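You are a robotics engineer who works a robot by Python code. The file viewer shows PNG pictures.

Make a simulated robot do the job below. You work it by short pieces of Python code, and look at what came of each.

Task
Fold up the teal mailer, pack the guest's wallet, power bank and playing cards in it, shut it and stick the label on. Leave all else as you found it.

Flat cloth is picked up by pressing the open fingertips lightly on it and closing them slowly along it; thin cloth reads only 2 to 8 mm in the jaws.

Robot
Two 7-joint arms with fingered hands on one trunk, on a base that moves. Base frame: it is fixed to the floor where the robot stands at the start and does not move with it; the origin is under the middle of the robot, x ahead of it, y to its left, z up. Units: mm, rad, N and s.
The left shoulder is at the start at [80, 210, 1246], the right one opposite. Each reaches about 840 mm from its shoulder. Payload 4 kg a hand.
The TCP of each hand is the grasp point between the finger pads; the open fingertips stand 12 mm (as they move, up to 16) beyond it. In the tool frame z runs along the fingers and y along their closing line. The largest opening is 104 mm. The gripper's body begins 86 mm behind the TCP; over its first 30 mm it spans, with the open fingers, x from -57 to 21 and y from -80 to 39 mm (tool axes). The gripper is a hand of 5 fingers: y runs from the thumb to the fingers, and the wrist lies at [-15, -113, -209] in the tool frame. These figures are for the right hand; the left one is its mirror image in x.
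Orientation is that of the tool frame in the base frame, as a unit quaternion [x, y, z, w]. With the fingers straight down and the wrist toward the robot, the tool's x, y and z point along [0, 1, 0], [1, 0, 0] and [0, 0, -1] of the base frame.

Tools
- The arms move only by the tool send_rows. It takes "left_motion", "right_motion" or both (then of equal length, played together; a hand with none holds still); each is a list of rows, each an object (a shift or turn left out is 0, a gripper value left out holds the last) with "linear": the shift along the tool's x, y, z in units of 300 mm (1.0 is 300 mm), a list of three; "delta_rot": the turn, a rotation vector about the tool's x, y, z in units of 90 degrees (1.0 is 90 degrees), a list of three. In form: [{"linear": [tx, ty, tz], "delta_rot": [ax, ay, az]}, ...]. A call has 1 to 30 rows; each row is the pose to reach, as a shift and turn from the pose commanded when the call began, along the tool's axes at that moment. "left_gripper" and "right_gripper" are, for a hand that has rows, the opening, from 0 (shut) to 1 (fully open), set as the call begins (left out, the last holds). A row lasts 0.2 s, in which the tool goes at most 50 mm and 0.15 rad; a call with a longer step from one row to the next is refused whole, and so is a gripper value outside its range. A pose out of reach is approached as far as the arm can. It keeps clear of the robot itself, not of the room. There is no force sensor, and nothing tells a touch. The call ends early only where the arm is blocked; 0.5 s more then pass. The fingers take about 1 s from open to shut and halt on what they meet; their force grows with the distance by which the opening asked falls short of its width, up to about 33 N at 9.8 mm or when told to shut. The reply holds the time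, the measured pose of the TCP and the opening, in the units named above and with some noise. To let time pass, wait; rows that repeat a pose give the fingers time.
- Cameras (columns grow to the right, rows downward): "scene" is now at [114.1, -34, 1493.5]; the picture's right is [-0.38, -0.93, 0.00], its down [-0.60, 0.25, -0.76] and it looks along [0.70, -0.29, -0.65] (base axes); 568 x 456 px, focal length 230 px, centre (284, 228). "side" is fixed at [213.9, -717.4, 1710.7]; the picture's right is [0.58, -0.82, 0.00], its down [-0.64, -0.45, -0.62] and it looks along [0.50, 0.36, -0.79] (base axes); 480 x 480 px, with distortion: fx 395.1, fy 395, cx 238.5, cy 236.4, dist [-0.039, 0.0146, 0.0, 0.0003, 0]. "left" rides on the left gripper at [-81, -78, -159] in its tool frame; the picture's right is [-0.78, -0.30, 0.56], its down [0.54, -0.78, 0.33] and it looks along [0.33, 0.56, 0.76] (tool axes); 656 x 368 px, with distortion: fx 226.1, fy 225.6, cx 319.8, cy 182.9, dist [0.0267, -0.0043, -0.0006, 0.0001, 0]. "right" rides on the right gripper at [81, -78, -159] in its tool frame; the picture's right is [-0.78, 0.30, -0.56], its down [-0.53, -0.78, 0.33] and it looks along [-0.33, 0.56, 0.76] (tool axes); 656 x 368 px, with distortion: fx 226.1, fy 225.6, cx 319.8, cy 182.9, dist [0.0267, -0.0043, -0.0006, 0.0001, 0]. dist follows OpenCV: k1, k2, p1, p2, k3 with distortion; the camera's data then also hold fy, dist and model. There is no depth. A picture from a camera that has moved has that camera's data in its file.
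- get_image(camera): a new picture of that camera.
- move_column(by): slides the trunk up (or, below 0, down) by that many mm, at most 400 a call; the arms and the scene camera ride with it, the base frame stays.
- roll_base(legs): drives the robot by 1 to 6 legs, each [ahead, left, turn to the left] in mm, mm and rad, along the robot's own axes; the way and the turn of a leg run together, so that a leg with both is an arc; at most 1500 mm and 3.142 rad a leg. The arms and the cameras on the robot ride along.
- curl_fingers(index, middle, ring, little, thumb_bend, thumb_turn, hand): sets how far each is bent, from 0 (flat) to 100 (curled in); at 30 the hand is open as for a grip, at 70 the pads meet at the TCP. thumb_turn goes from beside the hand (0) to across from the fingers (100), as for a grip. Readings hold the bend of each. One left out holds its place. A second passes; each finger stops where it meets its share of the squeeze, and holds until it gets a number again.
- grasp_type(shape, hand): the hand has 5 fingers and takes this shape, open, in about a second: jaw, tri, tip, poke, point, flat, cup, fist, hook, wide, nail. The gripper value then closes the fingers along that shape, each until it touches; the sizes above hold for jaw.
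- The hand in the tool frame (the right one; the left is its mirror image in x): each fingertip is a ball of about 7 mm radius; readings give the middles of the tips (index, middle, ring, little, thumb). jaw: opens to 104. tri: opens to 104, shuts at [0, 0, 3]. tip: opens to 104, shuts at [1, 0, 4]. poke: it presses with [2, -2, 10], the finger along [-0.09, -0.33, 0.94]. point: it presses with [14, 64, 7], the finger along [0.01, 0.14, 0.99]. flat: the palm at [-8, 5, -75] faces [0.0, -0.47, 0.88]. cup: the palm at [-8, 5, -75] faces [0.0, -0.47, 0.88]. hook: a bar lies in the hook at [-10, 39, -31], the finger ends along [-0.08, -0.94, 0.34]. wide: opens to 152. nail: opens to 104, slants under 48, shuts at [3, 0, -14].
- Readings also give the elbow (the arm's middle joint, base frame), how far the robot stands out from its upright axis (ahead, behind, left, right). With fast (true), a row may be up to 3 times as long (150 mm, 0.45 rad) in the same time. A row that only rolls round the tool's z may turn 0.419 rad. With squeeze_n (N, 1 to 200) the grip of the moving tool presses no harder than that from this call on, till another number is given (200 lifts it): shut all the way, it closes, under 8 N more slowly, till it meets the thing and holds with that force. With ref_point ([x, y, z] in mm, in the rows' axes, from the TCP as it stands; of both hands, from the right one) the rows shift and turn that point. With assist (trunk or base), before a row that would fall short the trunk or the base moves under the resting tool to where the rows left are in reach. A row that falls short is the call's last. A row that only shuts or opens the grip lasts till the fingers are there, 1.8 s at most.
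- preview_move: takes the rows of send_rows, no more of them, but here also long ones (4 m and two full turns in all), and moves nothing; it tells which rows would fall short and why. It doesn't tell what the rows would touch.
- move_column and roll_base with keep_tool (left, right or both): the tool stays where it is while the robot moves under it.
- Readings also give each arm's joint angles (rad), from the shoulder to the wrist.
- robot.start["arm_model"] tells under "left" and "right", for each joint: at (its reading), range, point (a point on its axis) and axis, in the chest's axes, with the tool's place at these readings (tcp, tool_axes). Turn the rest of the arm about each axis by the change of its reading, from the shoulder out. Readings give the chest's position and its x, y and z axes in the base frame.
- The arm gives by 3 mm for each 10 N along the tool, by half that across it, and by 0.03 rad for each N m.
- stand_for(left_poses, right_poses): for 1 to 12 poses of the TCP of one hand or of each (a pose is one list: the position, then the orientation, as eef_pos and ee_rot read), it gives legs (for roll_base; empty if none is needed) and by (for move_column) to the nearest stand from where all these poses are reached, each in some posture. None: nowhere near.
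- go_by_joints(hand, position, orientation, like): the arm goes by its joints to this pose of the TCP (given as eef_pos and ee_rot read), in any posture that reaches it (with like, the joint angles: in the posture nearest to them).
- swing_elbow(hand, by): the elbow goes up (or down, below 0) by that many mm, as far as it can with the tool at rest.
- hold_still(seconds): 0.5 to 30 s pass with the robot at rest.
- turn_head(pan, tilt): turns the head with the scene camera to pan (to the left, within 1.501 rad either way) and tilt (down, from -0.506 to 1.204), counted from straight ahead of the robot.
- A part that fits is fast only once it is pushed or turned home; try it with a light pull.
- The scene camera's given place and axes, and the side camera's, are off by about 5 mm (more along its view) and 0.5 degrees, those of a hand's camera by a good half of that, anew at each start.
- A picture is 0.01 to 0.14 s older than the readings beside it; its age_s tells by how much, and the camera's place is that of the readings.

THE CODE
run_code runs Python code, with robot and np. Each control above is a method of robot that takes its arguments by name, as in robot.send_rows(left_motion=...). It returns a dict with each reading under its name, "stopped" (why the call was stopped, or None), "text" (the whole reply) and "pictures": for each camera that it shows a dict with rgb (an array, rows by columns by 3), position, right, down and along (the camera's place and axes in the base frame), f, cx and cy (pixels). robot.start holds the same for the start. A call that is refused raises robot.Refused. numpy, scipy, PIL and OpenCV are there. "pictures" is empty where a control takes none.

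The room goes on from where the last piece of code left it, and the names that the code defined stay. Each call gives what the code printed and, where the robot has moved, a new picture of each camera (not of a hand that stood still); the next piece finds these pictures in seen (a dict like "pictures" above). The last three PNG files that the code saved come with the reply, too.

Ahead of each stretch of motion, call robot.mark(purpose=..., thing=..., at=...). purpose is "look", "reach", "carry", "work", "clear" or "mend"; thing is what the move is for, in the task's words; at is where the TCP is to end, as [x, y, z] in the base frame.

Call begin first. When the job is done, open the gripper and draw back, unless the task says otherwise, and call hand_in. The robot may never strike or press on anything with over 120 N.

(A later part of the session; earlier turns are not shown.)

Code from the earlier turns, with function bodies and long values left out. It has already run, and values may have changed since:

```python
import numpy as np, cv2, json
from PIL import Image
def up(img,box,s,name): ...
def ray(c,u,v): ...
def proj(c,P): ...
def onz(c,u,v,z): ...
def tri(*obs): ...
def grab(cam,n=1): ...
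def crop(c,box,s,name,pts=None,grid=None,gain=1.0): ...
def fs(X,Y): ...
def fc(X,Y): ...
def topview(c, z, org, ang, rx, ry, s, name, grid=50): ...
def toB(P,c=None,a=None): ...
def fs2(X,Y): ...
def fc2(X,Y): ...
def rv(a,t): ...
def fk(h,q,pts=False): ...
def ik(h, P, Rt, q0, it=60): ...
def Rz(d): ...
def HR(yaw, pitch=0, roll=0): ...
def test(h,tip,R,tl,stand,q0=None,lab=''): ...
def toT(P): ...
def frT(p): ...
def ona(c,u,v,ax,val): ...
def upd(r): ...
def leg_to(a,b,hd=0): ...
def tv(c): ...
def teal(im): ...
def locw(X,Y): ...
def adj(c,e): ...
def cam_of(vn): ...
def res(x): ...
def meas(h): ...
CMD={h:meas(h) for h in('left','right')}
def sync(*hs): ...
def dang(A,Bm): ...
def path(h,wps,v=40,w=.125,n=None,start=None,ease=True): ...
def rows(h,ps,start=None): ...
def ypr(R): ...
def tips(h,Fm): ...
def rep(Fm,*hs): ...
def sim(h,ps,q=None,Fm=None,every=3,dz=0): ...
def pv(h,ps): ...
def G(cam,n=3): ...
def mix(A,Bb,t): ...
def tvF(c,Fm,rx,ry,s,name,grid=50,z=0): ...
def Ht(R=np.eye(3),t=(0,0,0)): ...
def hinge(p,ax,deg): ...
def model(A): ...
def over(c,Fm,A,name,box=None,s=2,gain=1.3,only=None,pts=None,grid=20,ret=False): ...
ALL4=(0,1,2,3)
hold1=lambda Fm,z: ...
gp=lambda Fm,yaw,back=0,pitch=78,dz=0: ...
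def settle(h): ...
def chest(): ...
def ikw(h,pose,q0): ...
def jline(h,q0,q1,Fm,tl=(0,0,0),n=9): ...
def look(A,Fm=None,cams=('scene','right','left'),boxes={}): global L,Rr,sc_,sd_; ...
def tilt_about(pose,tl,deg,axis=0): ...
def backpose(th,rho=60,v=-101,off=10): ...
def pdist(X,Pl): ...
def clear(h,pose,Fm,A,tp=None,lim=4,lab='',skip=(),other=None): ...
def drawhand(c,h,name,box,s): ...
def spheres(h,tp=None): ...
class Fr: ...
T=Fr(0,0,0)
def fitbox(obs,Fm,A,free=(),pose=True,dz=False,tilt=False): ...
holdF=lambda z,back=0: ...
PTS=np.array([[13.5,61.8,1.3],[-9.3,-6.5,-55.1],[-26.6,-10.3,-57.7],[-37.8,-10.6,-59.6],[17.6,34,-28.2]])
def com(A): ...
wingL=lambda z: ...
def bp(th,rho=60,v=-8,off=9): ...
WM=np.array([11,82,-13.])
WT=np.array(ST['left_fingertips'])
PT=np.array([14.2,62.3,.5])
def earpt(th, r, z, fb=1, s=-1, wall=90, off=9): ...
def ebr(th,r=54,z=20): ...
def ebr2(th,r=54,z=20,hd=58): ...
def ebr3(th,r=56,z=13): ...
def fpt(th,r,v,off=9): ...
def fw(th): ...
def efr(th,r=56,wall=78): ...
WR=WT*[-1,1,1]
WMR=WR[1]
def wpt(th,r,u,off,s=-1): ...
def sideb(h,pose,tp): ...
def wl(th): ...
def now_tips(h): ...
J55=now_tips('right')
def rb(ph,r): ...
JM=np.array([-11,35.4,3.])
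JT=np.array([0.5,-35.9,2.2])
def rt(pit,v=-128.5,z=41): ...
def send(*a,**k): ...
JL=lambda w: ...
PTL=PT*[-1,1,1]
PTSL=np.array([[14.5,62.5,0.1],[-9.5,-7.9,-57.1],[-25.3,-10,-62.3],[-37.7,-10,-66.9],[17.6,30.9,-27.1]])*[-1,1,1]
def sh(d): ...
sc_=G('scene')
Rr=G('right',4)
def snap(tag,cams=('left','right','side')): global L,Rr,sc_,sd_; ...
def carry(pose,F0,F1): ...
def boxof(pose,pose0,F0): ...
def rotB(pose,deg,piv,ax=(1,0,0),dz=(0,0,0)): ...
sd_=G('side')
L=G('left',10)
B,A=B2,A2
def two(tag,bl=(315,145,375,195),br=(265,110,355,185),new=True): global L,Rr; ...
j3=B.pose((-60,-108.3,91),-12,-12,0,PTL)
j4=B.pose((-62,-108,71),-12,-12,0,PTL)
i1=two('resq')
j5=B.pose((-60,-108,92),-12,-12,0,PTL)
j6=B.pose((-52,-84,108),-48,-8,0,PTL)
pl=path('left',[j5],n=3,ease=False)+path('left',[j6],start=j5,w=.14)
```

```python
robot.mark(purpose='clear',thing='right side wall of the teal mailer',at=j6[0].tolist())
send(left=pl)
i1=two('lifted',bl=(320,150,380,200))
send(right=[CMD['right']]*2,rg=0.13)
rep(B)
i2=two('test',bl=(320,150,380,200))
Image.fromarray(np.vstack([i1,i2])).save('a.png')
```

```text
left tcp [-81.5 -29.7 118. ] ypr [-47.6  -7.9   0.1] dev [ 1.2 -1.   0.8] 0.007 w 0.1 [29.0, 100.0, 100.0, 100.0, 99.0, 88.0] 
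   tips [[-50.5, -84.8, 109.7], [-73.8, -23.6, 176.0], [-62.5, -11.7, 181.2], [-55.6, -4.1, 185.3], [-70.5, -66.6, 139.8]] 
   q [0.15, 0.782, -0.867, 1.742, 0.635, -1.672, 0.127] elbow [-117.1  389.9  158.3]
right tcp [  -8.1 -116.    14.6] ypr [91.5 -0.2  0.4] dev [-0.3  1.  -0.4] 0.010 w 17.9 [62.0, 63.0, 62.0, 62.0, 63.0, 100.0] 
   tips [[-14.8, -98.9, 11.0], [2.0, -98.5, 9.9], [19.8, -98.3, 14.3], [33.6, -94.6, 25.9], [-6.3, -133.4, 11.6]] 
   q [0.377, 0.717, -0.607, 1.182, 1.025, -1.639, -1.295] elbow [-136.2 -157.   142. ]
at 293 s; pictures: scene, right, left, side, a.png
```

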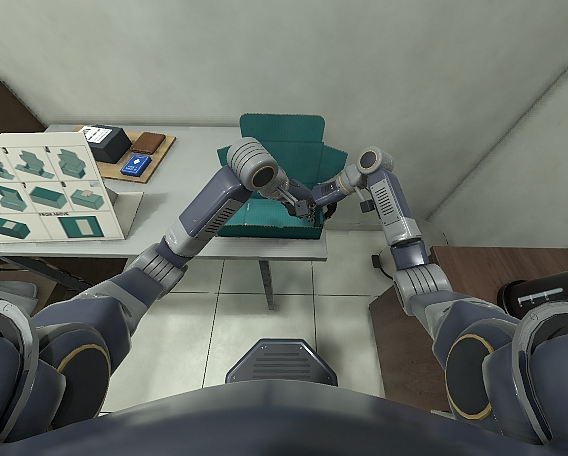

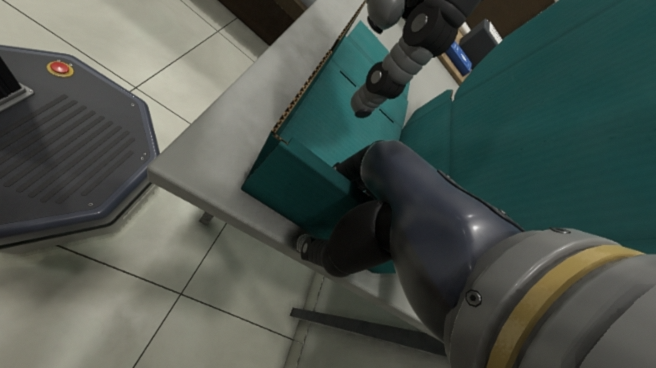

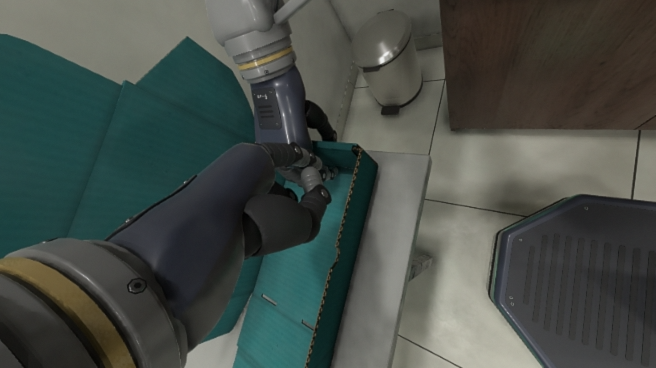

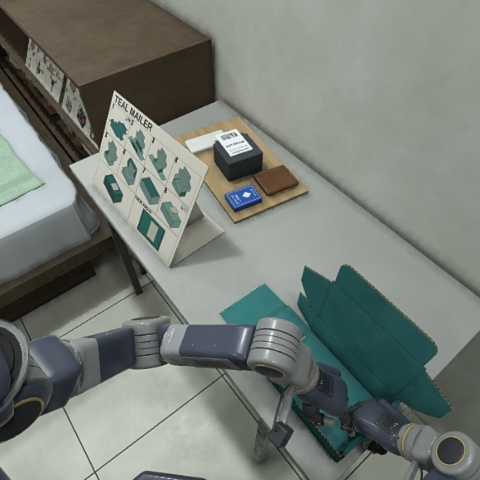

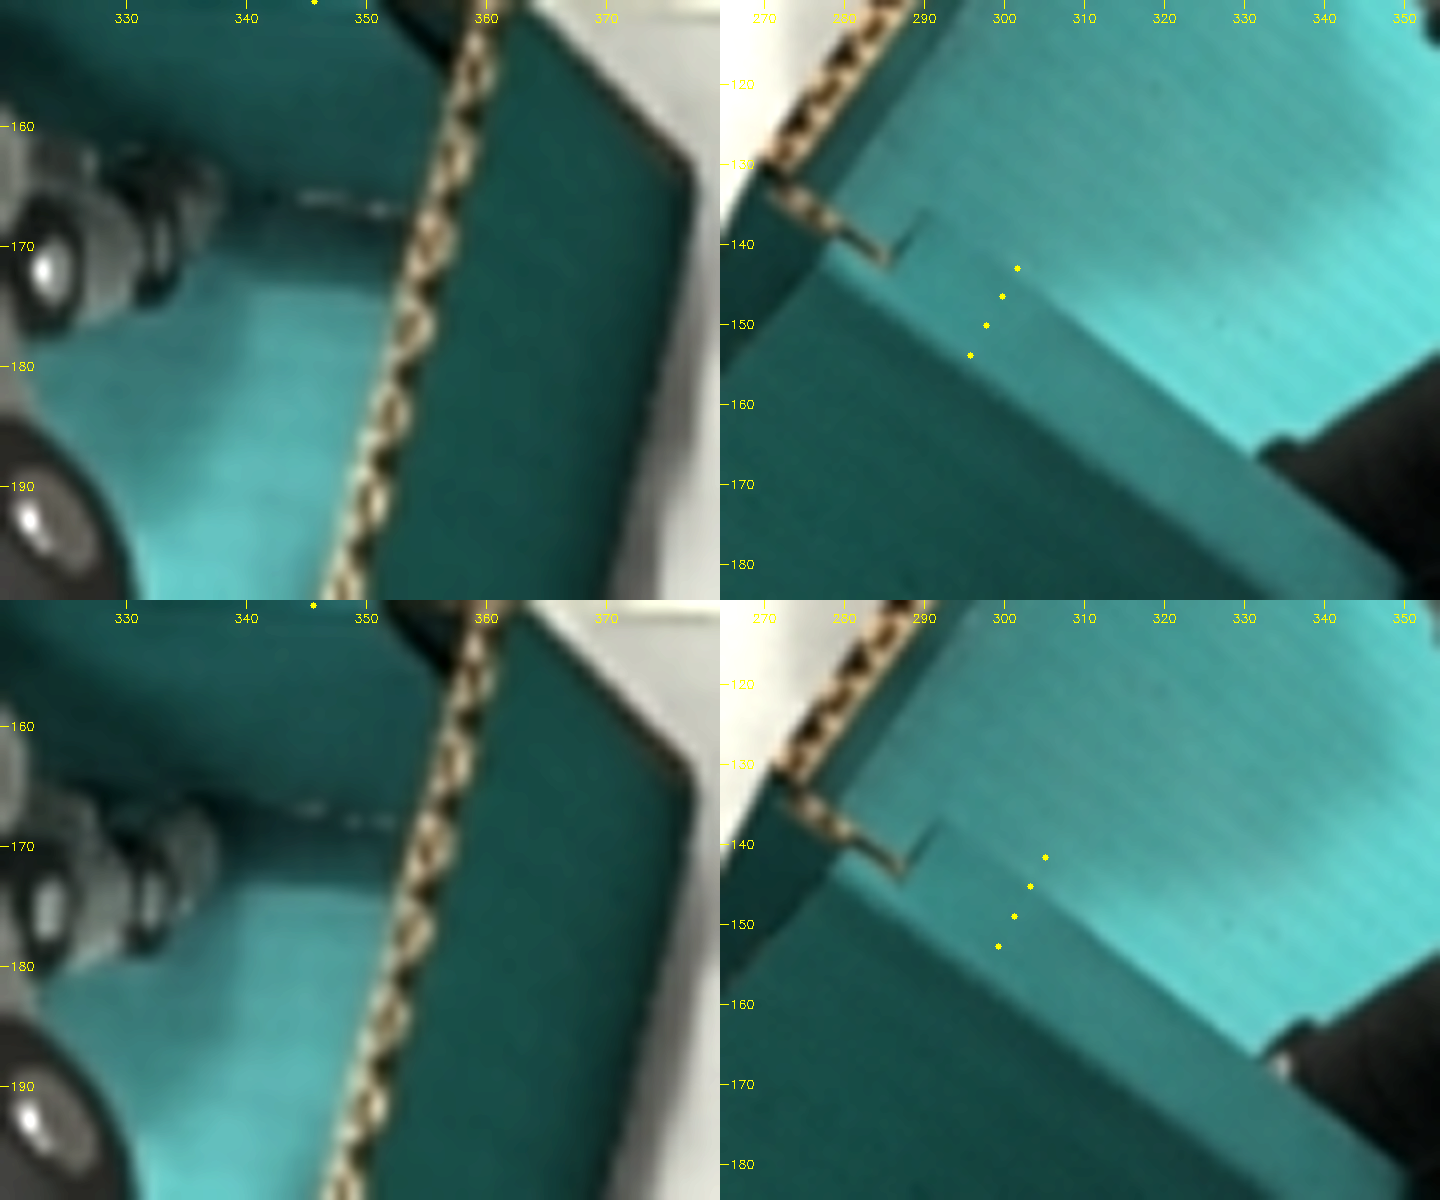

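```python
A.update(oR=89,sR=90,iR=90)
print(PT,PTS,WT,WR,WM,WMR,JM,JT,J55,sep='\n')
print(com(A))
```

```text
[14.2 62.3  0.5]
[[ 13.5  61.8   1.3]
 [ -9.3  -6.5 -55.1]
 [-26.6 -10.3 -57.7]
 [-37.8 -10.6 -59.6]
 [ 17.6  34.  -28.2]]
[[ -6.5  82.1 -13.9]
 [ 11.3  82.  -13.2]
 [ 27.2  82.6 -17.1]
 [ 45.9  77.3 -36.4]
 [ -0.5 -83.4 -15.4]]
[[  6.5  82.1 -13.9]
 [-11.3  82.  -13.2]
 [-27.2  82.6 -17.1]
 [-45.9  77.3 -36.4]
 [  0.5 -83.4 -15.4]]
[ 11.  82. -13.]
[-11.3  82.  -13.2]
[-11.   35.4   3. ]
[  0.5 -35.9   2.2]
[[  7.9  34.    3.1]
 [ -9.2  35.4   3. ]
 [-26.   34.2  -0.9]
 [-40.9  36.5 -12.6]
 [  2.  -35.9   2.2]]
[23.1 11.8 70. ]
at 293 s; pictures: none, as the robot has not moved
```

```python
B=Fr(134.0,138.7,-0.2)
Bn=Fr(100,155,24)
rN=carry(CMD['right'],B,Bn)
def ebl(th,F,r=56,z=13,off=9): return F.pose(earpt(th,r,z,1,1,89,off),np.interp(th,[-25,10,44,100,162],[-92,-82,-66,-58,-50]),np.interp(th,[-25,44,100],[12,16,20]),0,PTL)
def efl(th,F,r=56,wall=83.5,off=9):
    z=max(14,10+r*np.sin(np.radians(th))*np.sin(np.radians(90-wall)))
    return F.pose(earpt(th,r,z,-1,1,wall+1,off),np.interp(th,[-20,50,100,165],[-72,-76,-80,-87]),np.interp(th,[0,100,165],[18,18,14]),np.interp(th,[0,80,150],[0,4,8]),PTL)
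RC=np.array([[6,7,4],[-11,7,4],[-27,8,0],[-42,10,-12],[0,-8,3.]])
rH=lambda z,F:F.pose((2,-42,z),78,0,0)
q=sim('right',path('right',[rN]));q=sim('right',[rH(100,Bn),rH(11,Bn)],q)
clear('right',rH(11,Bn),Bn,A,RC,lim=10)
At=dict(A)
ths=[-22,0,20,40,60,80,100,120,140,162]
for th in ths:
    At['eBL']=max(th,-17);clear('left',ebl(th,Bn),Bn,At,PTSL,lab='b%d'%th,other=(rH(11,Bn),RC))
q=sim('left',path('left',[ebl(-22,Bn)]),every=30);q=sim('left',[ebl(t,Bn) for t in ths],q)
At['eBL']=83
for th in [-12]+ths[1:]:
    At['eFL']=max(th,0);clear('left',efl(th,Bn),Bn,At,PTSL,lab='f%d'%th,other=(rH(11,Bn),RC))
q=sim('left',[efl(t,Bn) for t in [-12]+ths[1:]],q)
```

```text
0 err 0 0.00 [0.36, 0.75, -0.61, 1.13, 1.05, -1.65, -1.35] el [-132. -155.  149.] wr [151. -87. 224.]
3 err 0 0.00 [0.23, 0.91, -0.64, 0.87, 1.14, -1.72, -1.64] el [ -90. -140.  183.] wr [196. -57. 224.]
4 err 0 0.00 [0.21, 0.93, -0.65, 0.82, 1.15, -1.73, -1.68] el [ -84. -137.  188.] wr [202. -52. 224.]
0 err 0 0.00 [0.15, 0.92, -0.6, 1.17, 1.13, -1.72, -1.15] el [ -84. -120.  184.] wr [157.   9. 309.]
1 err 0 0.00 [0.15, 0.8, -0.64, 1.05, 1.08, -1.56, -1.32] el [-108. -118.  159.] wr [157.  10. 220.]
 {'idxD:base': -2, 'midD:base': -2, 'ringD:base': 2, 'thD:base': -2, 'idxD:table': 2, 'midD:table': 2, 'ringD:table': 6, 'thD:table': 2}
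b-22 {'idxP:eBL': 2, 'idxD:eBL': 3}
b0 {'idxP:eBL': 0, 'idxD:eBL': 0}
b20 {'idxP:eBL': 3, 'idxD:eBL': 1}
b40 {'idxD:eBL': 1}
b60 {'idxD:eBL': 1}
b80 {'idxD:eBL': 1}
b100 {'idxD:eBL': 1}
b120 {'idxD:eBL': 1}
b140 {'idxD:eBL': 1}
b162 {'idxD:eBL': 1}
0 err 0 0.00 [0.22, 0.74, -0.87, 1.75, 0.65, -1.64, 0.04] el [-128.  401.  150.] wr [ 10. 205. 331.]
9 err 0 0.00 [0.88, 0.66, -0.68, 1.14, 1.25, -1.55, -1.42] el [-214.  483.  133.] wr [ 73. 558. 181.]
0 err 0 0.00 [0.88, 0.66, -0.68, 1.14, 1.25, -1.55, -1.42] el [-214.  483.  133.] wr [ 73. 558. 181.]
3 err 0 0.00 [1.2, 0.11, -0.69, 1.71, 0.94, -1.48, -1.21] el [-318.  362.   80.] wr [-66. 502. 167.]
6 err 0 0.00 [1.21, -0.25, -0.69, 1.89, 0.76, -1.31, -1.24] el [-354.  261.   94.] wr [-108.  424.  150.]
9 err 0 0.00 [1.19, -0.26, -0.92, 1.86, 0.56, -1.02, -0.96] el [-358.  266.   93.] wr [-80. 365. 150.]
f-12 {}
f0 {'idxP:eFL': -2, 'idxD:eFL': -1}
f20 {'idxD:eFL': 1}
f40 {'idxD:eFL': 1}
f60 {'idxD:eFL': 1}
f80 {'idxD:eFL': 1}
f100 {'idxD:eFL': 1}
f120 {'idxD:eFL': 1}
f140 {'idxD:eFL': 1}
f162 {'idxD:eFL': 1}
0 err 0 0.00 [1.15, -0.38, -0.27, 2.04, 0.87, -1.79, -1.6] el [-369.  225.  109.] wr [-190.  461.  159.]
3 err 0 0.00 [1.12, -0.18, -0.39, 1.91, 0.9, -1.72, -1.5] el [-349.  281.   88.] wr [-137.  481.  160.]
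6 err 0 0.00 [1.02, -0.06, -0.55, 1.83, 0.91, -1.55, -1.41] el [-339.  318.   82.] wr [-82. 452. 163.]
9 err 0 0.00 [0.9, -0.08, -0.67, 1.89, 0.79, -1.48, -1.35] el [-345.  319.   82.] wr [-70. 393. 177.]
at 293 s; pictures: none, as the robot has not moved
```

```python
Bn=Fr(101,133,24)
rN=carry(CMD['right'],B,Bn);print(T.l(rN[0]))
def ebl(th,F,r=56,z=13,off=9): return F.pose(earpt(th,r,z,1,1,89,off),np.interp(th,[-25,10,44,100,162],[-92,-84,-72,-62,-52]),np.interp(th,[-25,44,100],[6,12,16]),0,PTL)
def efl(th,F,r=56,wall=83.5,off=9):
    z=max(14,10+r*np.sin(np.radians(th))*np.sin(np.radians(90-wall)))
    return F.pose(earpt(th,r,z,-1,1,wall+1,off),np.interp(th,[-20,50,100,165],[-78,-84,-87,-90]),np.interp(th,[0,100,165],[12,14,12]),np.interp(th,[0,80,150],[0,4,8]),PTL)
At=dict(A)
for th in ths:
    At['eBL']=max(th,-17);clear('left',ebl(th,Bn),Bn,At,PTSL,lab='b%d'%th,other=(rH(11,Bn),RC))
At['eBL']=83
for th in [-12]+ths[1:]:
    At['eFL']=max(th,0);clear('left',efl(th,Bn),Bn,At,PTSL,lab='f%d'%th,other=(rH(11,Bn),RC))
seq=[Bn.pose((0,100,150),-70,0,0,PTL)]+[ebl(t,Bn) for t in ths]+[ebl(90,Bn)]+[efl(t,Bn) for t in [-12]+ths[1:]]
for p in seq[1::3]: print(T.l(p[0]+p[1]@np.array([15,-113,-209])).round(),end=' ')
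r=robot.preview_move(left_motion=rows('left',seq));print(r['text'])
```

```text
[141.5  22.8  15. ]
b-22 {'idxP:eBL': 2, 'idxD:eBL': 4}
b0 {'idxP:eBL': 0, 'idxD:eBL': 1}
b20 {'idxP:eBL': 3, 'idxD:eBL': 1}
b40 {'idxD:eBL': 1}
b60 {'idxD:eBL': 1}
b80 {'idxD:eBL': 1}
b100 {'idxD:eBL': 1}
b120 {'idxD:eBL': 1}
b140 {'idxD:eBL': 1}
b162 {'idxD:eBL': 1}
f-12 {}
f0 {'idxP:eFL': -5, 'idxD:eFL': -5}
f20 {'idxP:eFL': 0, 'idxD:eFL': 1}
f40 {'idxD:eFL': 1}
f60 {'idxD:eFL': 1}
f80 {'idxD:eFL': 1}
f100 {'idxD:eFL': 1}
f120 {'idxD:eFL': 1}
f140 {'idxD:eFL': 1, 'ringP:eBL': 4}
f162 {'idxD:eFL': 1, 'litP:eBL': 1, 'litD:eBL': 2}
[ 82. 519. 202.] [-39. 483. 183.] [-87. 408. 166.] [-65. 345. 166.] [-145.  448.  182.] [-81. 457. 181.] [-47. 411. 181.] every row is in reach
left fingertips at the last pose, as now bent (base frame): [[438.0, -652.0, 857.0], [445.0, -571.0, 901.0], [459.0, -566.0, 909.0], [470.0, -562.0, 914.0], [427.0, -617.0, 877.0]]
at 293 s; pictures: scene, side
```

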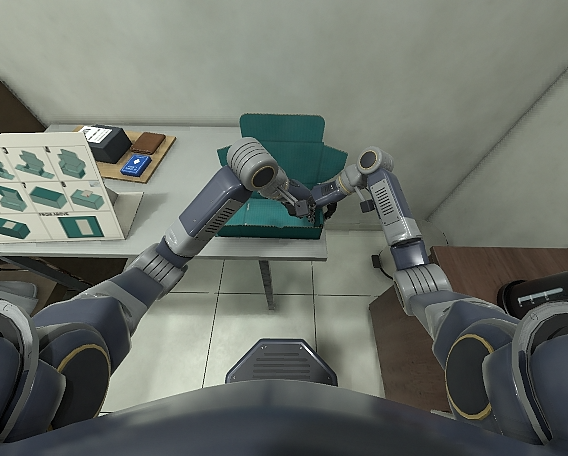

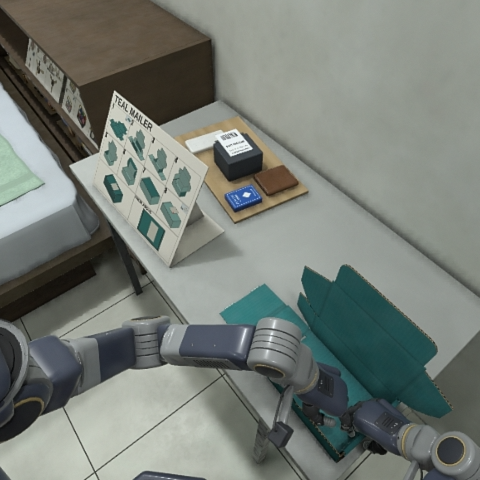

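```python
def efl(th,F,r=56,wall=83.5,off=9):
    z=max(14,10+r*np.sin(np.radians(th))*np.sin(np.radians(90-wall)))
    return F.pose(earpt(th,r,z,-1,1,wall+1,off),np.interp(th,[-20,50,100,165],[-66,-80,-85,-85]),np.interp(th,[0,100,165],[12,14,13]),np.interp(th,[0,80,150],[0,4,8]),PTL)
lw1=Bn.pose((-20,110,125),-72,0,0,PTL);lw2=Bn.pose((40,218,55),-86,5,0,PTL)
pl=path('left',[lw1,lw2],v=42);N=len(pl)
pr=[CMD['right']]*2+path('right',[rN],n=N-3)+[rN]
for i in range(N): clear('left',pl[i],boxof(pr[i],CMD['right'],B),A,PTSL,lim=10,lab=str(i),other=(pr[i],None))
sim('left',pl)
```

```text
0 {}
1 {}
2 {}
3 {}
4 {}
5 {}
6 {}
7 {}
8 {}
0 err 0 0.00 [0.23, 0.74, -0.87, 1.81, 0.65, -1.69, 0.08] el [-129.  403.  149.] wr [ -3. 209. 341.]
3 err 0 0.00 [0.7, 0.5, -0.82, 2.09, 0.76, -1.78, -0.28] el [-221.  438.  110.] wr [-48. 345. 337.]
6 err 0 0.00 [1.03, 0.42, -0.71, 1.92, 0.99, -1.83, -0.85] el [-269.  441.  100.] wr [-43. 473. 295.]
8 err 0 0.00 [1.09, 0.46, -0.69, 1.66, 1.06, -1.79, -1.16] el [-268.  454.  105.] wr [-16. 533. 249.]
at 293 s; pictures: none, as the robot has not moved
```

```python
robot.mark(purpose='carry',thing='teal mailer',at=rN[0].tolist())
send(left=pl,right=pr,rg=0,squeeze_n=15)
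B=Bn;rep(B)
snap('turned',('left','right','side','scene'))
over(L,B,A,'a.png')
over(sc_,B,A,'b.png',box=(170,90,430,330),s=4)
over(sd_,B,A,'c.png',box=(130,240,480,480),s=3)
```

```text
left tcp [ 49.4 281.5  50.8] ypr [-85.9   5.1  -0.2] dev [-0.4  0.6  0.7] 0.003 w 0.1 [29.0, 100.0, 100.0, 100.0, 99.0, 88.0] 
   tips [[39.6, 218.7, 56.5], [58.6, 294.4, 107.4], [74.7, 297.9, 112.2], [84.9, 300.5, 115.9], [34.8, 251.4, 79.9]] 
   q [1.061, 0.454, -0.648, 1.665, 1.045, -1.805, -1.161] elbow [-265.2  453.9  104.7]
right tcp [  -7.1 -116.2   15.1] ypr [91.2  0.1  0.3] dev [0.7 0.9 0.1] 0.006 w 3.5 [67.0, 70.0, 71.0, 71.0, 68.0, 100.0] 
   tips [[-13.8, -106.3, 10.9], [3.2, -108.3, 12.1], [19.6, -112.6, 16.3], [34.9, -109.6, 26.4], [-9.2, -126.9, 11.8]] 
   q [0.248, 0.93, -0.637, 0.82, 1.138, -1.763, -1.712] elbow [ -86.8 -146.4  189.4]
at 296 s; pictures: scene, right, left, side, a.png, b.png, c.png
```

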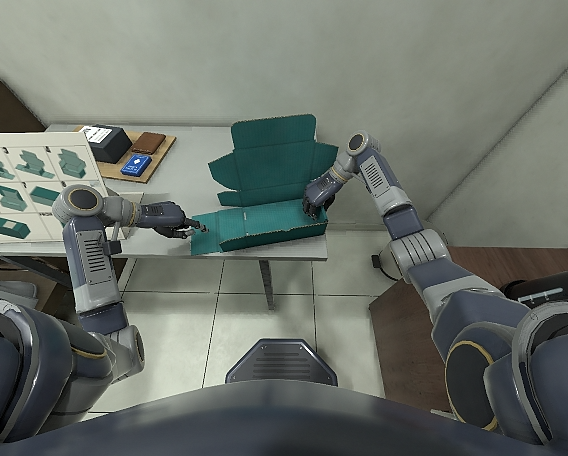

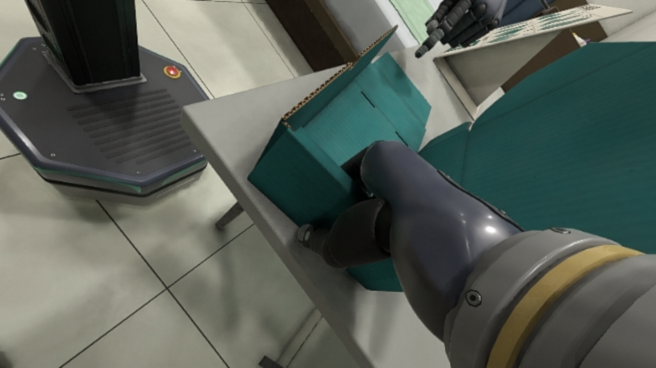

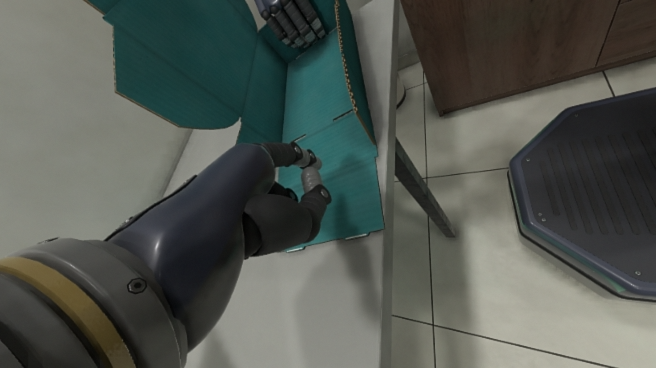

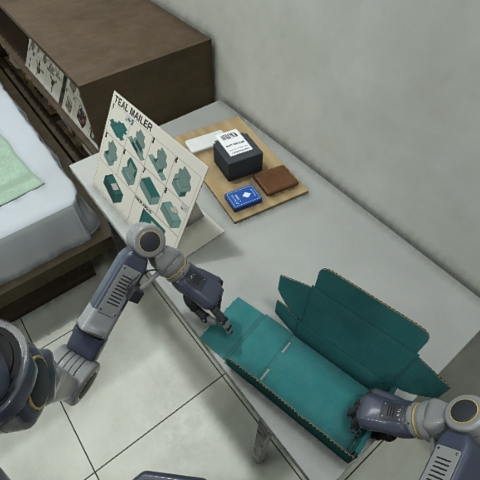

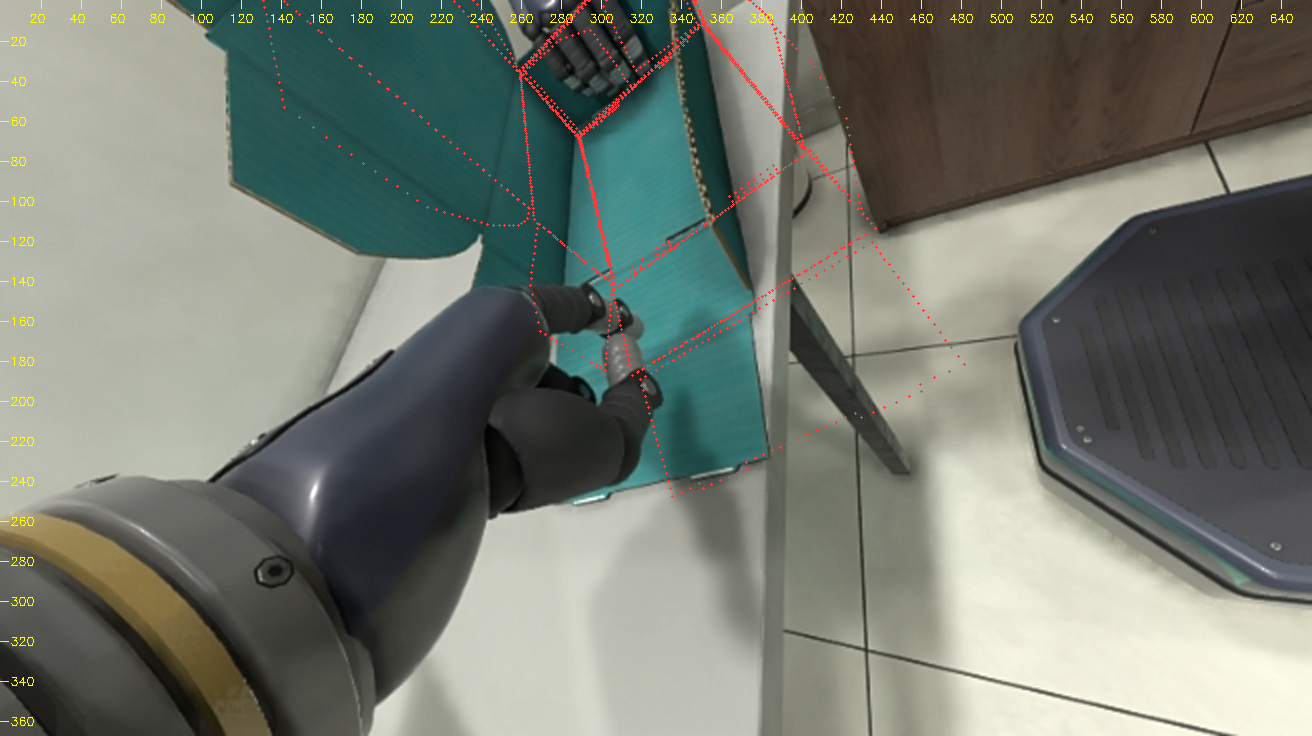

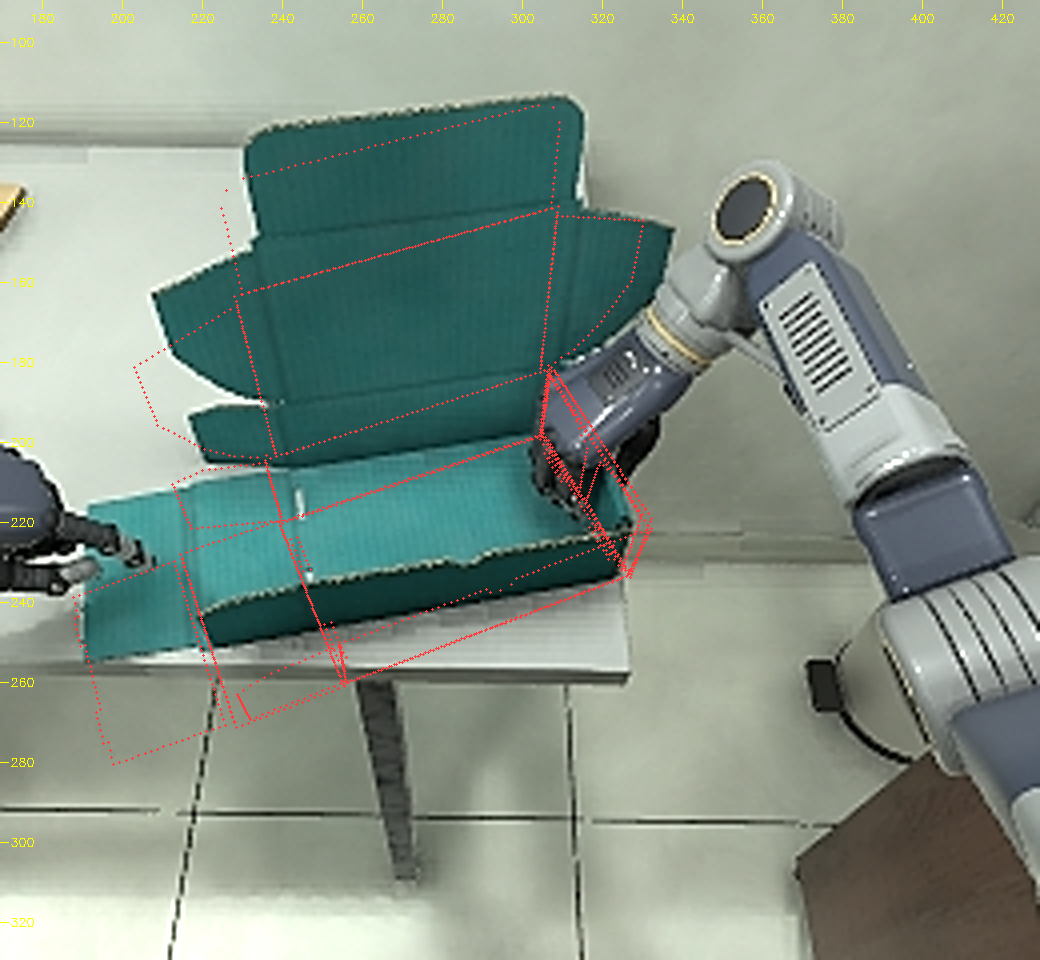

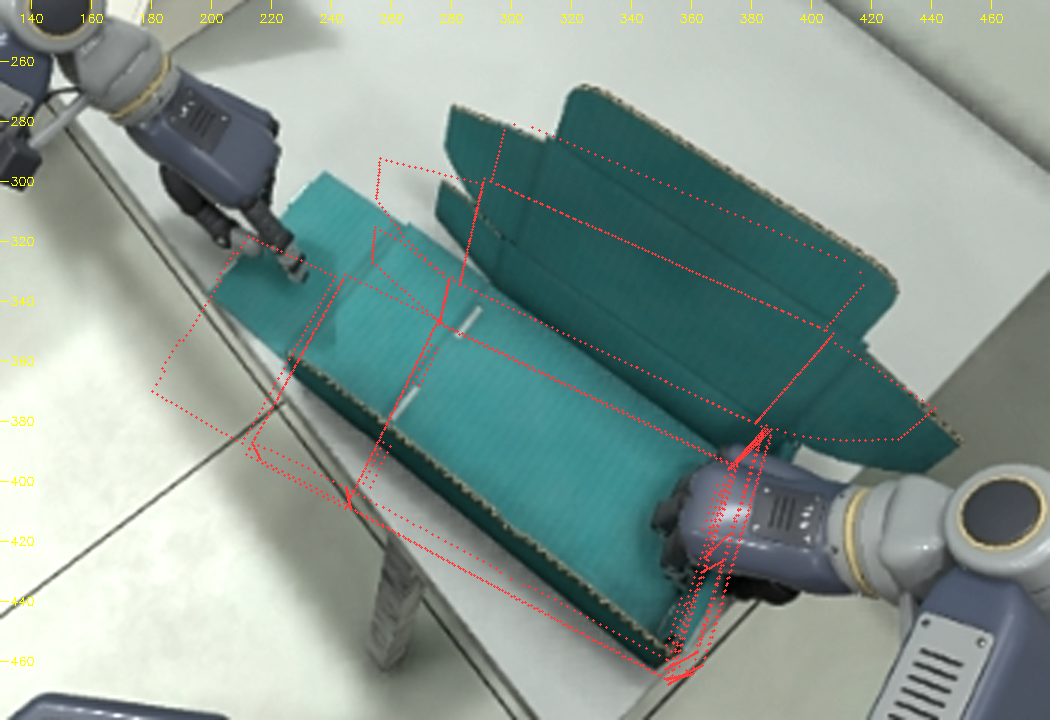

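```python
obs=[(Rr,(248,178),'base',0),(Rr,(283,120),'F',1),(L,(384,229),'iL',1),
(sd_,(280.5,274.5),'fL',5),(sd_,(451,386.5),'fR',5),(sd_,(348,462.5),'base',0),(sd_,(237.5,296.7),'iL',10),(sd_,(198.5,337),'iL',1),(sd_,(285.3,346.7),'slotL1',ALL4)]
B2,A2=fitbox(obs,Fr(125,138,11),A,free=('F','B'));rep(B2,'right')
print([ (j.get('range')) for j in robot.start['arm_model']['right']['joints']] if 'joints' in robot.start['arm_model']['right'] else robot.start['arm_model']['right'])
Bn=Fr(85,133,22);rN=carry(CMD['right'],B2,Bn);print(T.l(rN[0]),ypr(T.R.T@rN[1]))
sim('right',path('right',[rN]));clear('left',CMD['left'],Bn,A2,PTSL,lim=15);clear('right',rN,Bn,A2,lim=15,skip=('oR','iR','eFR','eBR','base','sR'))
```

```text
Fr(126.9,138.2,12.0,z-0.0,rx0.0,ry-0.0) {'F': 84.1, 'B': 89.1} res [0.6, 0.0, 0.5, -0.5, 1.3, -0.7, 0.8, -0.4, -0.1, 0.7, -0.7, -0.5, 0.7, -0.6, 0.8, 0.2, 1.4, -0.2]
right tcp [  -9.1 -114.8   15.1] ypr [103.2   0.1   0.3] dev [0.5 1.1 0.1] 0.006 w 3.5 [67.0, 70.0, 71.0, 71.0, 68.0, 100.0] 
   tips [[-17.7, -106.6, 10.9], [-0.7, -104.9, 12.1], [16.2, -105.7, 16.3], [30.5, -99.6, 26.4], [-8.9, -125.8, 11.8]] 
   q [0.248, 0.93, -0.637, 0.82, 1.138, -1.763, -1.712] elbow [ -86.8 -146.4  189.4]
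{'at': [0.07819, 0.16214, 0.34174, 2.46615, 0.22218, -2.01149, -0.27402], 'range': [[-1.8675, 1.8675], [-1.15192, 2.16421], [-2.56563, 2.56563], [0.03491, 2.56563], [-2.86234, 2.86234], [-2.00713, 2.00713], [-3.00197, 3.00197]], 'point': [[77.3, -209.0, 70.4], [77.4, -209.1, 0.4], [92.1, -210.3, -88.4], [108.3, -204.9, -298.6], [134.0, -221.8, -205.5], [223.0, -271.6, -28.8], [265.3, -271.6, -84.6]], 'axis': [[0.0021, -0.0007, -1.0], [-0.0781, -0.9969, 0.0006], [0.163, -0.0133, -0.9865], [-0.4031, -0.9136, -0.0542], [0.4359, -0.2438, 0.8664], [-0.2159, -0.9628, -0.1623], [0.6043, -0.0012, -0.7968]], 'slides': [False, False, False, False, False, False, False], 'tcp': [337.1, -256.9, -237.7], 'tool_axes': [[0.0003, 1.0, -0.0012], [1.0, -0.0003, 0.0031], [0.0031, -0.0012, -1.0]]}
[119.5  21.9  15. ] [125.2  -0.    0. ]
0 err 0 0.00 [0.25, 0.92, -0.66, 0.83, 1.14, -1.8, -1.78] el [ -88. -145.  188.] wr [201. -68. 224.]
1 err 0 0.00 [0.25, 0.92, -0.68, 0.86, 1.14, -1.84, -1.83] el [ -89. -145.  187.] wr [197. -62. 224.]
 {}
 {'idxD:table': 6, 'midD:table': 7, 'ringD:table': 11, 'thD:table': 6}
at 296 s; pictures: none, as the robot has not moved
```

```python
A=A2
lw3=Bn.pose((70,228,45),-90,5,0,PTL)
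pr=path('right',[rN],n=3,ease=False);pl=path('left',[lw3],n=3,ease=False)
send(left=pl,right=pr)
B=Bn;rep(B)
snap('turned2',('left','right','side','scene'))
over(L,B,A,'a.png')
over(sc_,B,A,'b.png',box=(170,90,430,330),s=4)
over(sd_,B,A,'c.png',box=(130,240,480,480),s=3)
```

```text
left tcp [ 84.5 288.5  42.5] ypr [-90.3   5.2  -0.3] dev [ 0.3 -1.6  2.4] 0.007 w 0.1 [29.0, 100.0, 100.0, 100.0, 99.0, 88.0] 
   tips [[69.9, 226.7, 48.3], [94.7, 300.8, 99.1], [111.0, 303.1, 103.8], [121.3, 304.9, 107.5], [67.7, 259.7, 71.7]] 
   q [1.031, 0.581, -0.67, 1.463, 1.127, -1.789, -1.295] elbow [-243.9  481.1  119.6]
right tcp [  -9.9 -115.9   14.7] ypr [103.3   0.    0.1] dev [-0.3 -0.  -0.3] 0.003 w 3.9 [68.0, 69.0, 71.0, 71.0, 68.0, 100.0] 
   tips [[-19.2, -108.6, 11.0], [-1.5, -106.0, 11.7], [16.1, -102.8, 14.5], [29.6, -100.6, 26.1], [-8.0, -126.7, 11.1]] 
   q [0.257, 0.911, -0.674, 0.873, 1.141, -1.85, -1.82] elbow [ -90.2 -143.8  186.4]
at 297 s; pictures: scene, right, left, side, a.png, b.png, c.png
```

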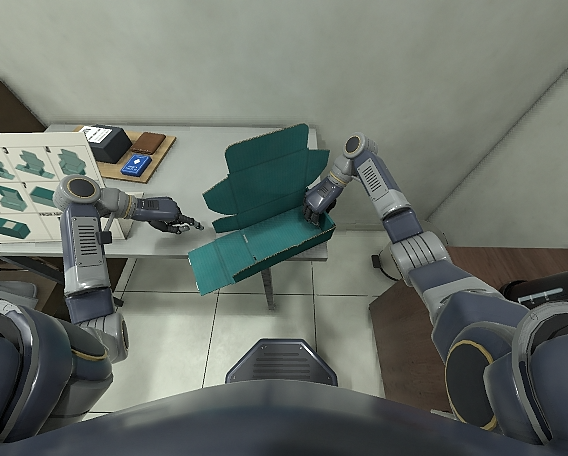

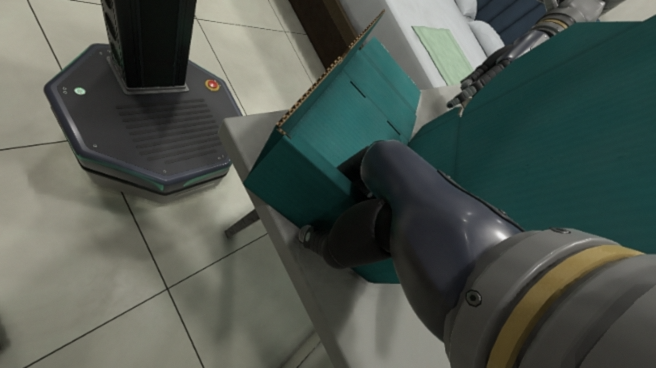

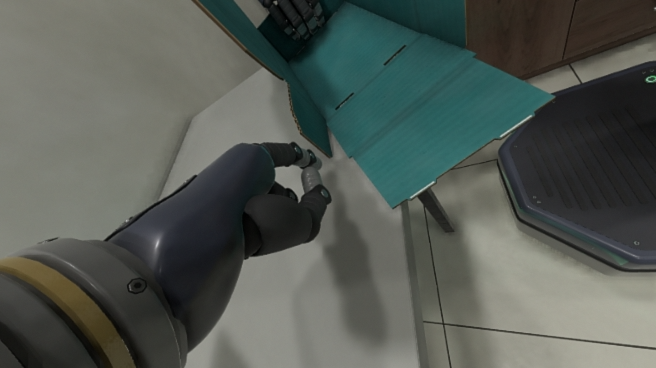

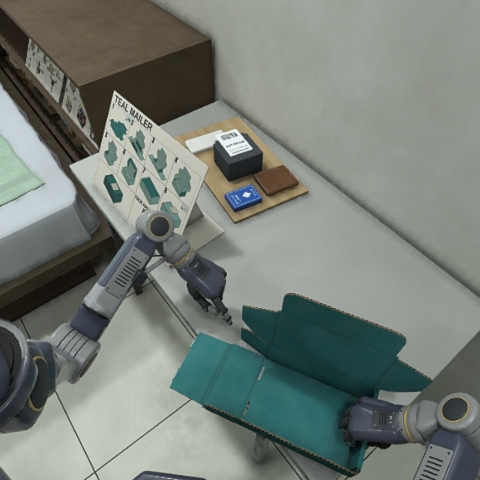

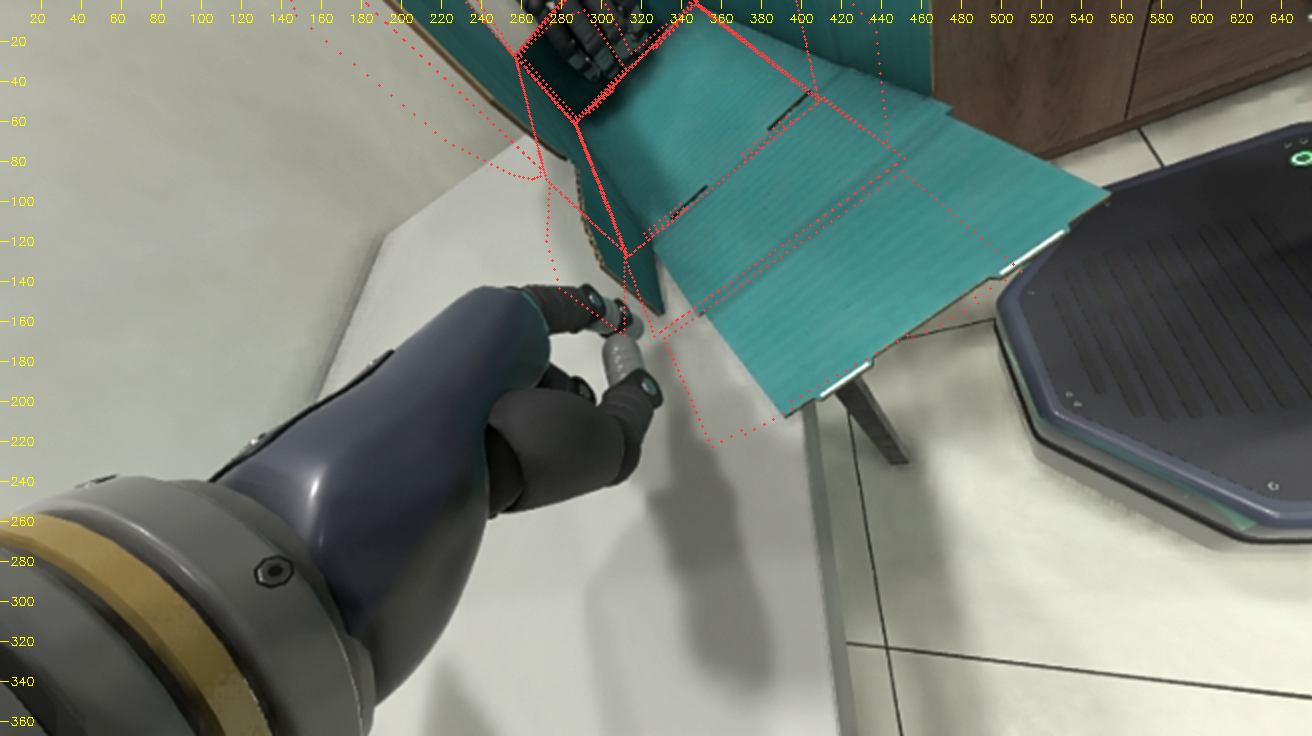

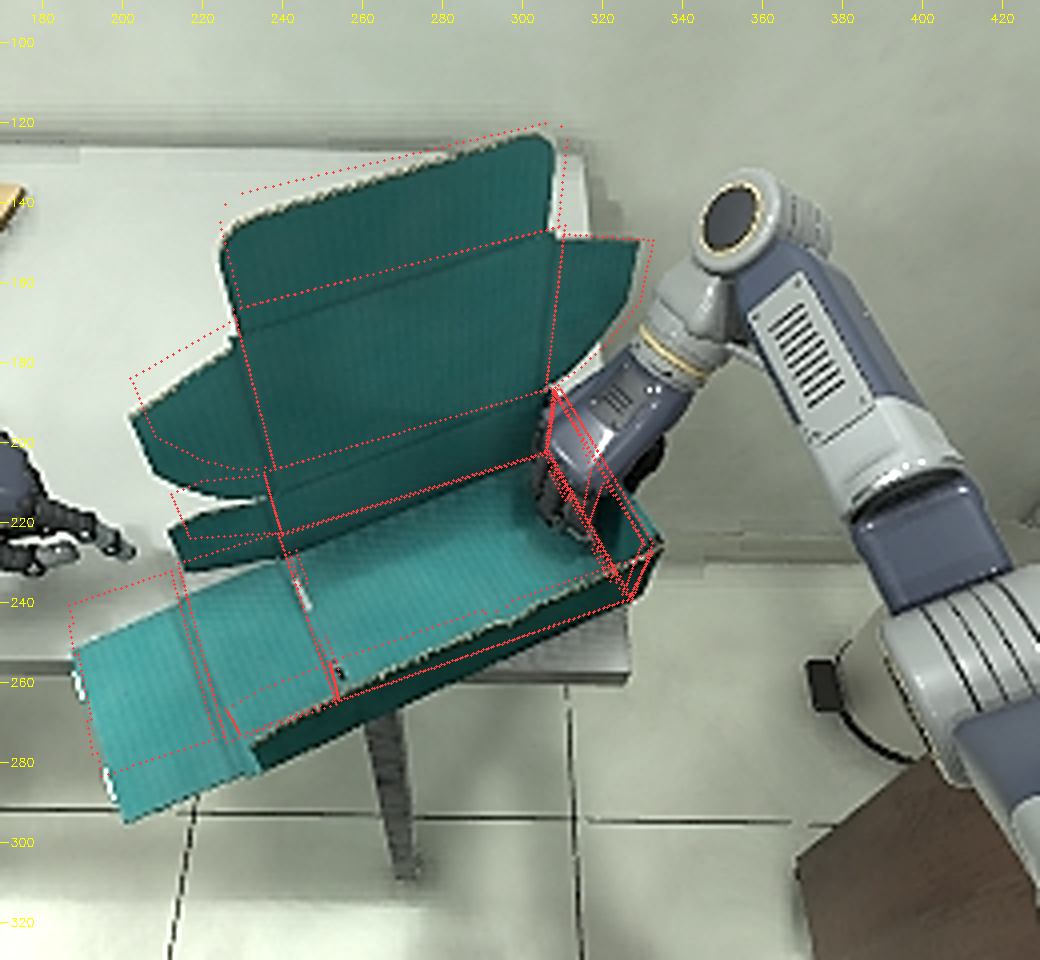

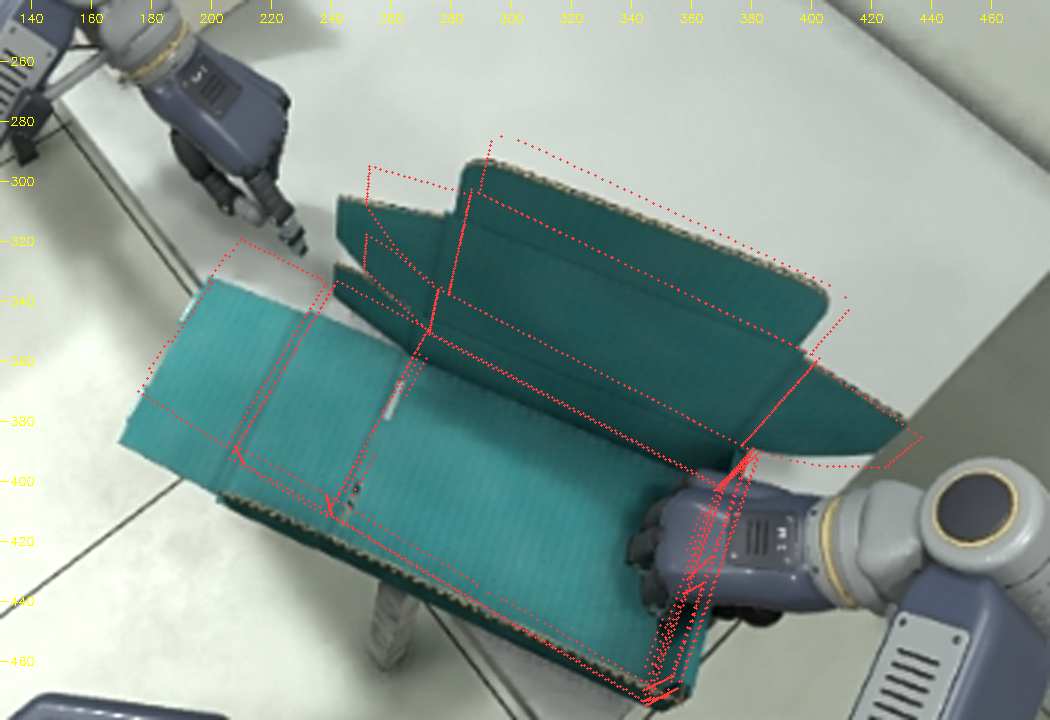

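```python
obs=[(Rr,(244,181),'base',0),(Rr,(277,127),'F',1),(L,(555,95.5),'iL',1),(L,(392,207.5),'iL',10),(L,(330.5,157),'eBL',1),(L,(300,134),'eBL',2),(L,(394,55),'slotL-1',ALL4),(L,(344,101),'slotL1',ALL4),
(sd_,(242.3,305.3),'fL',5),(sd_,(432.5,381.5),'fR',5),(sd_,(199.5,332),'iL',10),(sd_,(169.3,386.5),'iL',1),(sd_,(241,327.5),'eBL',2),(sd_,(203,404),'eFL',2)]
B,A=fitbox(obs,Fr(70,130,28),A,free=('F','B','eBL','eFL'));rep(B)
print('com',T.l(B.w(com(A))))
c0=B.l(CMD['right'][0]);y0=ypr(B.R.T@CMD['right'][1]);print(c0,y0)
u1=B.pose((-8,-113,60),y0[0]-4,0,0);u2=B.pose((-6,-104,102),88,0,0);u3=B.pose((0,-58,96),82,0,0);u4=B.pose((4,-42,55),78,0,0)
rH=lambda z,F:F.pose((4,-42,z),78,0,0)
pr=path('right',[u1,u2,u3,u4,rH(16,B)],v=40)
R20=RC+np.array([[0,10,0]]*4+[[0,-10,0]])
for i,p in enumerate(pr): clear('right',p,B,A,R20,lab=str(i)+str(B.l(p[0]).round()),skip=('eFR','eBR'))
sim('right',pr)
```

```text
Fr(75.6,127.5,27.5,z-0.0,rx0.0,ry-0.0) {'F': 84.0, 'B': 89.5, 'eBL': -17.3, 'eFL': -2.4} res [0.6, 1.7, 1.5, -1.9, 0.6, 0.3, -0.6, -0.2, 0.2, 1.1, -0.0, -2.4, 1.1, -0.8, 0.2, -0.5, 0.8, 0.1, 0.8, -0.3, 0.4, -0.7, 0.2, 0.5, 1.9, -0.9, 1.0, 0.4]
left tcp [122.4 279.7  42.5] ypr [-95.7   5.2  -0.3] dev [ 0.1 -1.6  2.4] 0.007 w 0.1 [29.0, 100.0, 100.0, 100.0, 99.0, 88.0] 
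   tips [[102.1, 219.5, 48.3], [133.8, 290.9, 99.1], [150.2, 291.6, 103.8], [160.7, 292.5, 107.5], [103.0, 252.6, 71.7]] 
   q [1.031, 0.581, -0.67, 1.463, 1.127, -1.789, -1.295] elbow [-243.9  481.1  119.6]
right tcp [ -10.  -113.9   14.7] ypr [97.9  0.   0.1] dev [-0.3  0.  -0.3] 0.003 w 3.9 [68.0, 69.0, 71.0, 71.0, 68.0, 100.0] 
   tips [[-18.5, -105.7, 11.0], [-0.7, -104.9, 11.7], [17.2, -103.4, 14.6], [30.8, -102.4, 26.1], [-9.1, -124.8, 11.1]] 
   q [0.257, 0.911, -0.674, 0.873, 1.141, -1.85, -1.82] elbow [ -90.2 -143.8  186.4]
com [ 90.5 148.6  70. ]
[  -9.7 -114.    15. ] [97.8 -0.   0. ]
0[  -9. -114.   35.] {}
1[  -8. -112.   73.] {'thD:oR': 2, 'thD:sR': 4}
2[  -6. -102.  102.] {}
3[ -1. -62.  97.] {}
4[  3. -44.  70.] {}
5[  4. -42.  33.] {}
6[  4. -42.  16.] {'idxD:base': 3, 'midD:base': 3, 'thD:base': 3}
0 err 0 0.00 [0.26, 0.92, -0.66, 0.91, 1.15, -1.87, -1.76] el [ -88. -147.  189.] wr [195. -64. 244.]
3 err 0 0.00 [0.23, 0.89, -0.59, 1.2, 1.16, -1.86, -1.32] el [ -94. -137.  180.] wr [157. -29. 307.]
6 err 0 0.00 [0.22, 0.74, -0.63, 1.15, 1.06, -1.66, -1.37] el [-124. -128.  150.] wr [143. -13. 225.]
at 297 s; pictures: none, as the robot has not moved
```

```python
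u2=B.pose((-7,-109,106),89,0,0);u3=B.pose((0,-62,100),82,0,0)
pr1=path('right',[u1,u2,u3],v=38);pr2=path('right',[u4,rH(17,B)],v=36,start=u3)+[rH(9,B),rH(3.5,B)]
e0=B.pose((116,198,30),-94,6,0,PTL)
pl1=path('left',[e0],n=len(pr1));pl2=path('left',[ebl(-25,B)],n=len(pr2),start=e0)
for p in pl1[-2:]+pl2: clear('left',p,B,A,PTSL,lim=6)
robot.mark(purpose='reach',thing='floor and back-left ear of the teal mailer',at=pr2[-1][0].tolist())
send(right=[CMD['right']]+pr1,left=[CMD['left']]+pl1,rg=0.2,squeeze_n=200)
send(right=pr2,left=pl2,rg=0)
rep(B)
look(A,B,cams=('left','right','side'),boxes={'side':((130,240,480,480),3)})
```

```text
{}
 {}
 {}
 {}
 {}
 {'idxP:eBL': 6}
 {'idxP:eBL': 5}
 {'idxP:eBL': 4}
left tcp [123.5 222.8   6.7] ypr [-92.1   6.1  -0. ] dev [-1.4 -0.7 -0.3] 0.003 w 0.1 [29.0, 100.0, 100.0, 100.0, 99.0, 88.0] 
   tips [[106.9, 161.5, 13.5], [133.9, 235.7, 63.1], [150.3, 237.5, 67.9], [160.6, 239.0, 71.6], [105.6, 195.0, 36.3]] 
   q [0.916, 0.511, -0.695, 1.424, 1.056, -1.6, -1.236] elbow [-241.8  455.2  112.2]
right tcp [  5.3 -40.5  14.5] ypr [78.1  0.1 -0.2] dev [ 1.3  1.5 11. ] 0.005 w 0.1 [66.0, 71.0, 71.0, 71.0, 69.0, 100.0] 
   tips [[0.9, -31.4, 9.2], [16.7, -39.4, 10.6], [33.7, -42.5, 14.3], [47.8, -43.3, 26.6], [0.8, -54.6, 10.7]] 
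   q [0.29, 0.785, -0.805, 1.143, 1.178, -1.587, -1.342] elbow [-118.7 -152.3  158.4]
at 302 s; pictures: scene, right, left, side, a.png, b.png, c.png
```

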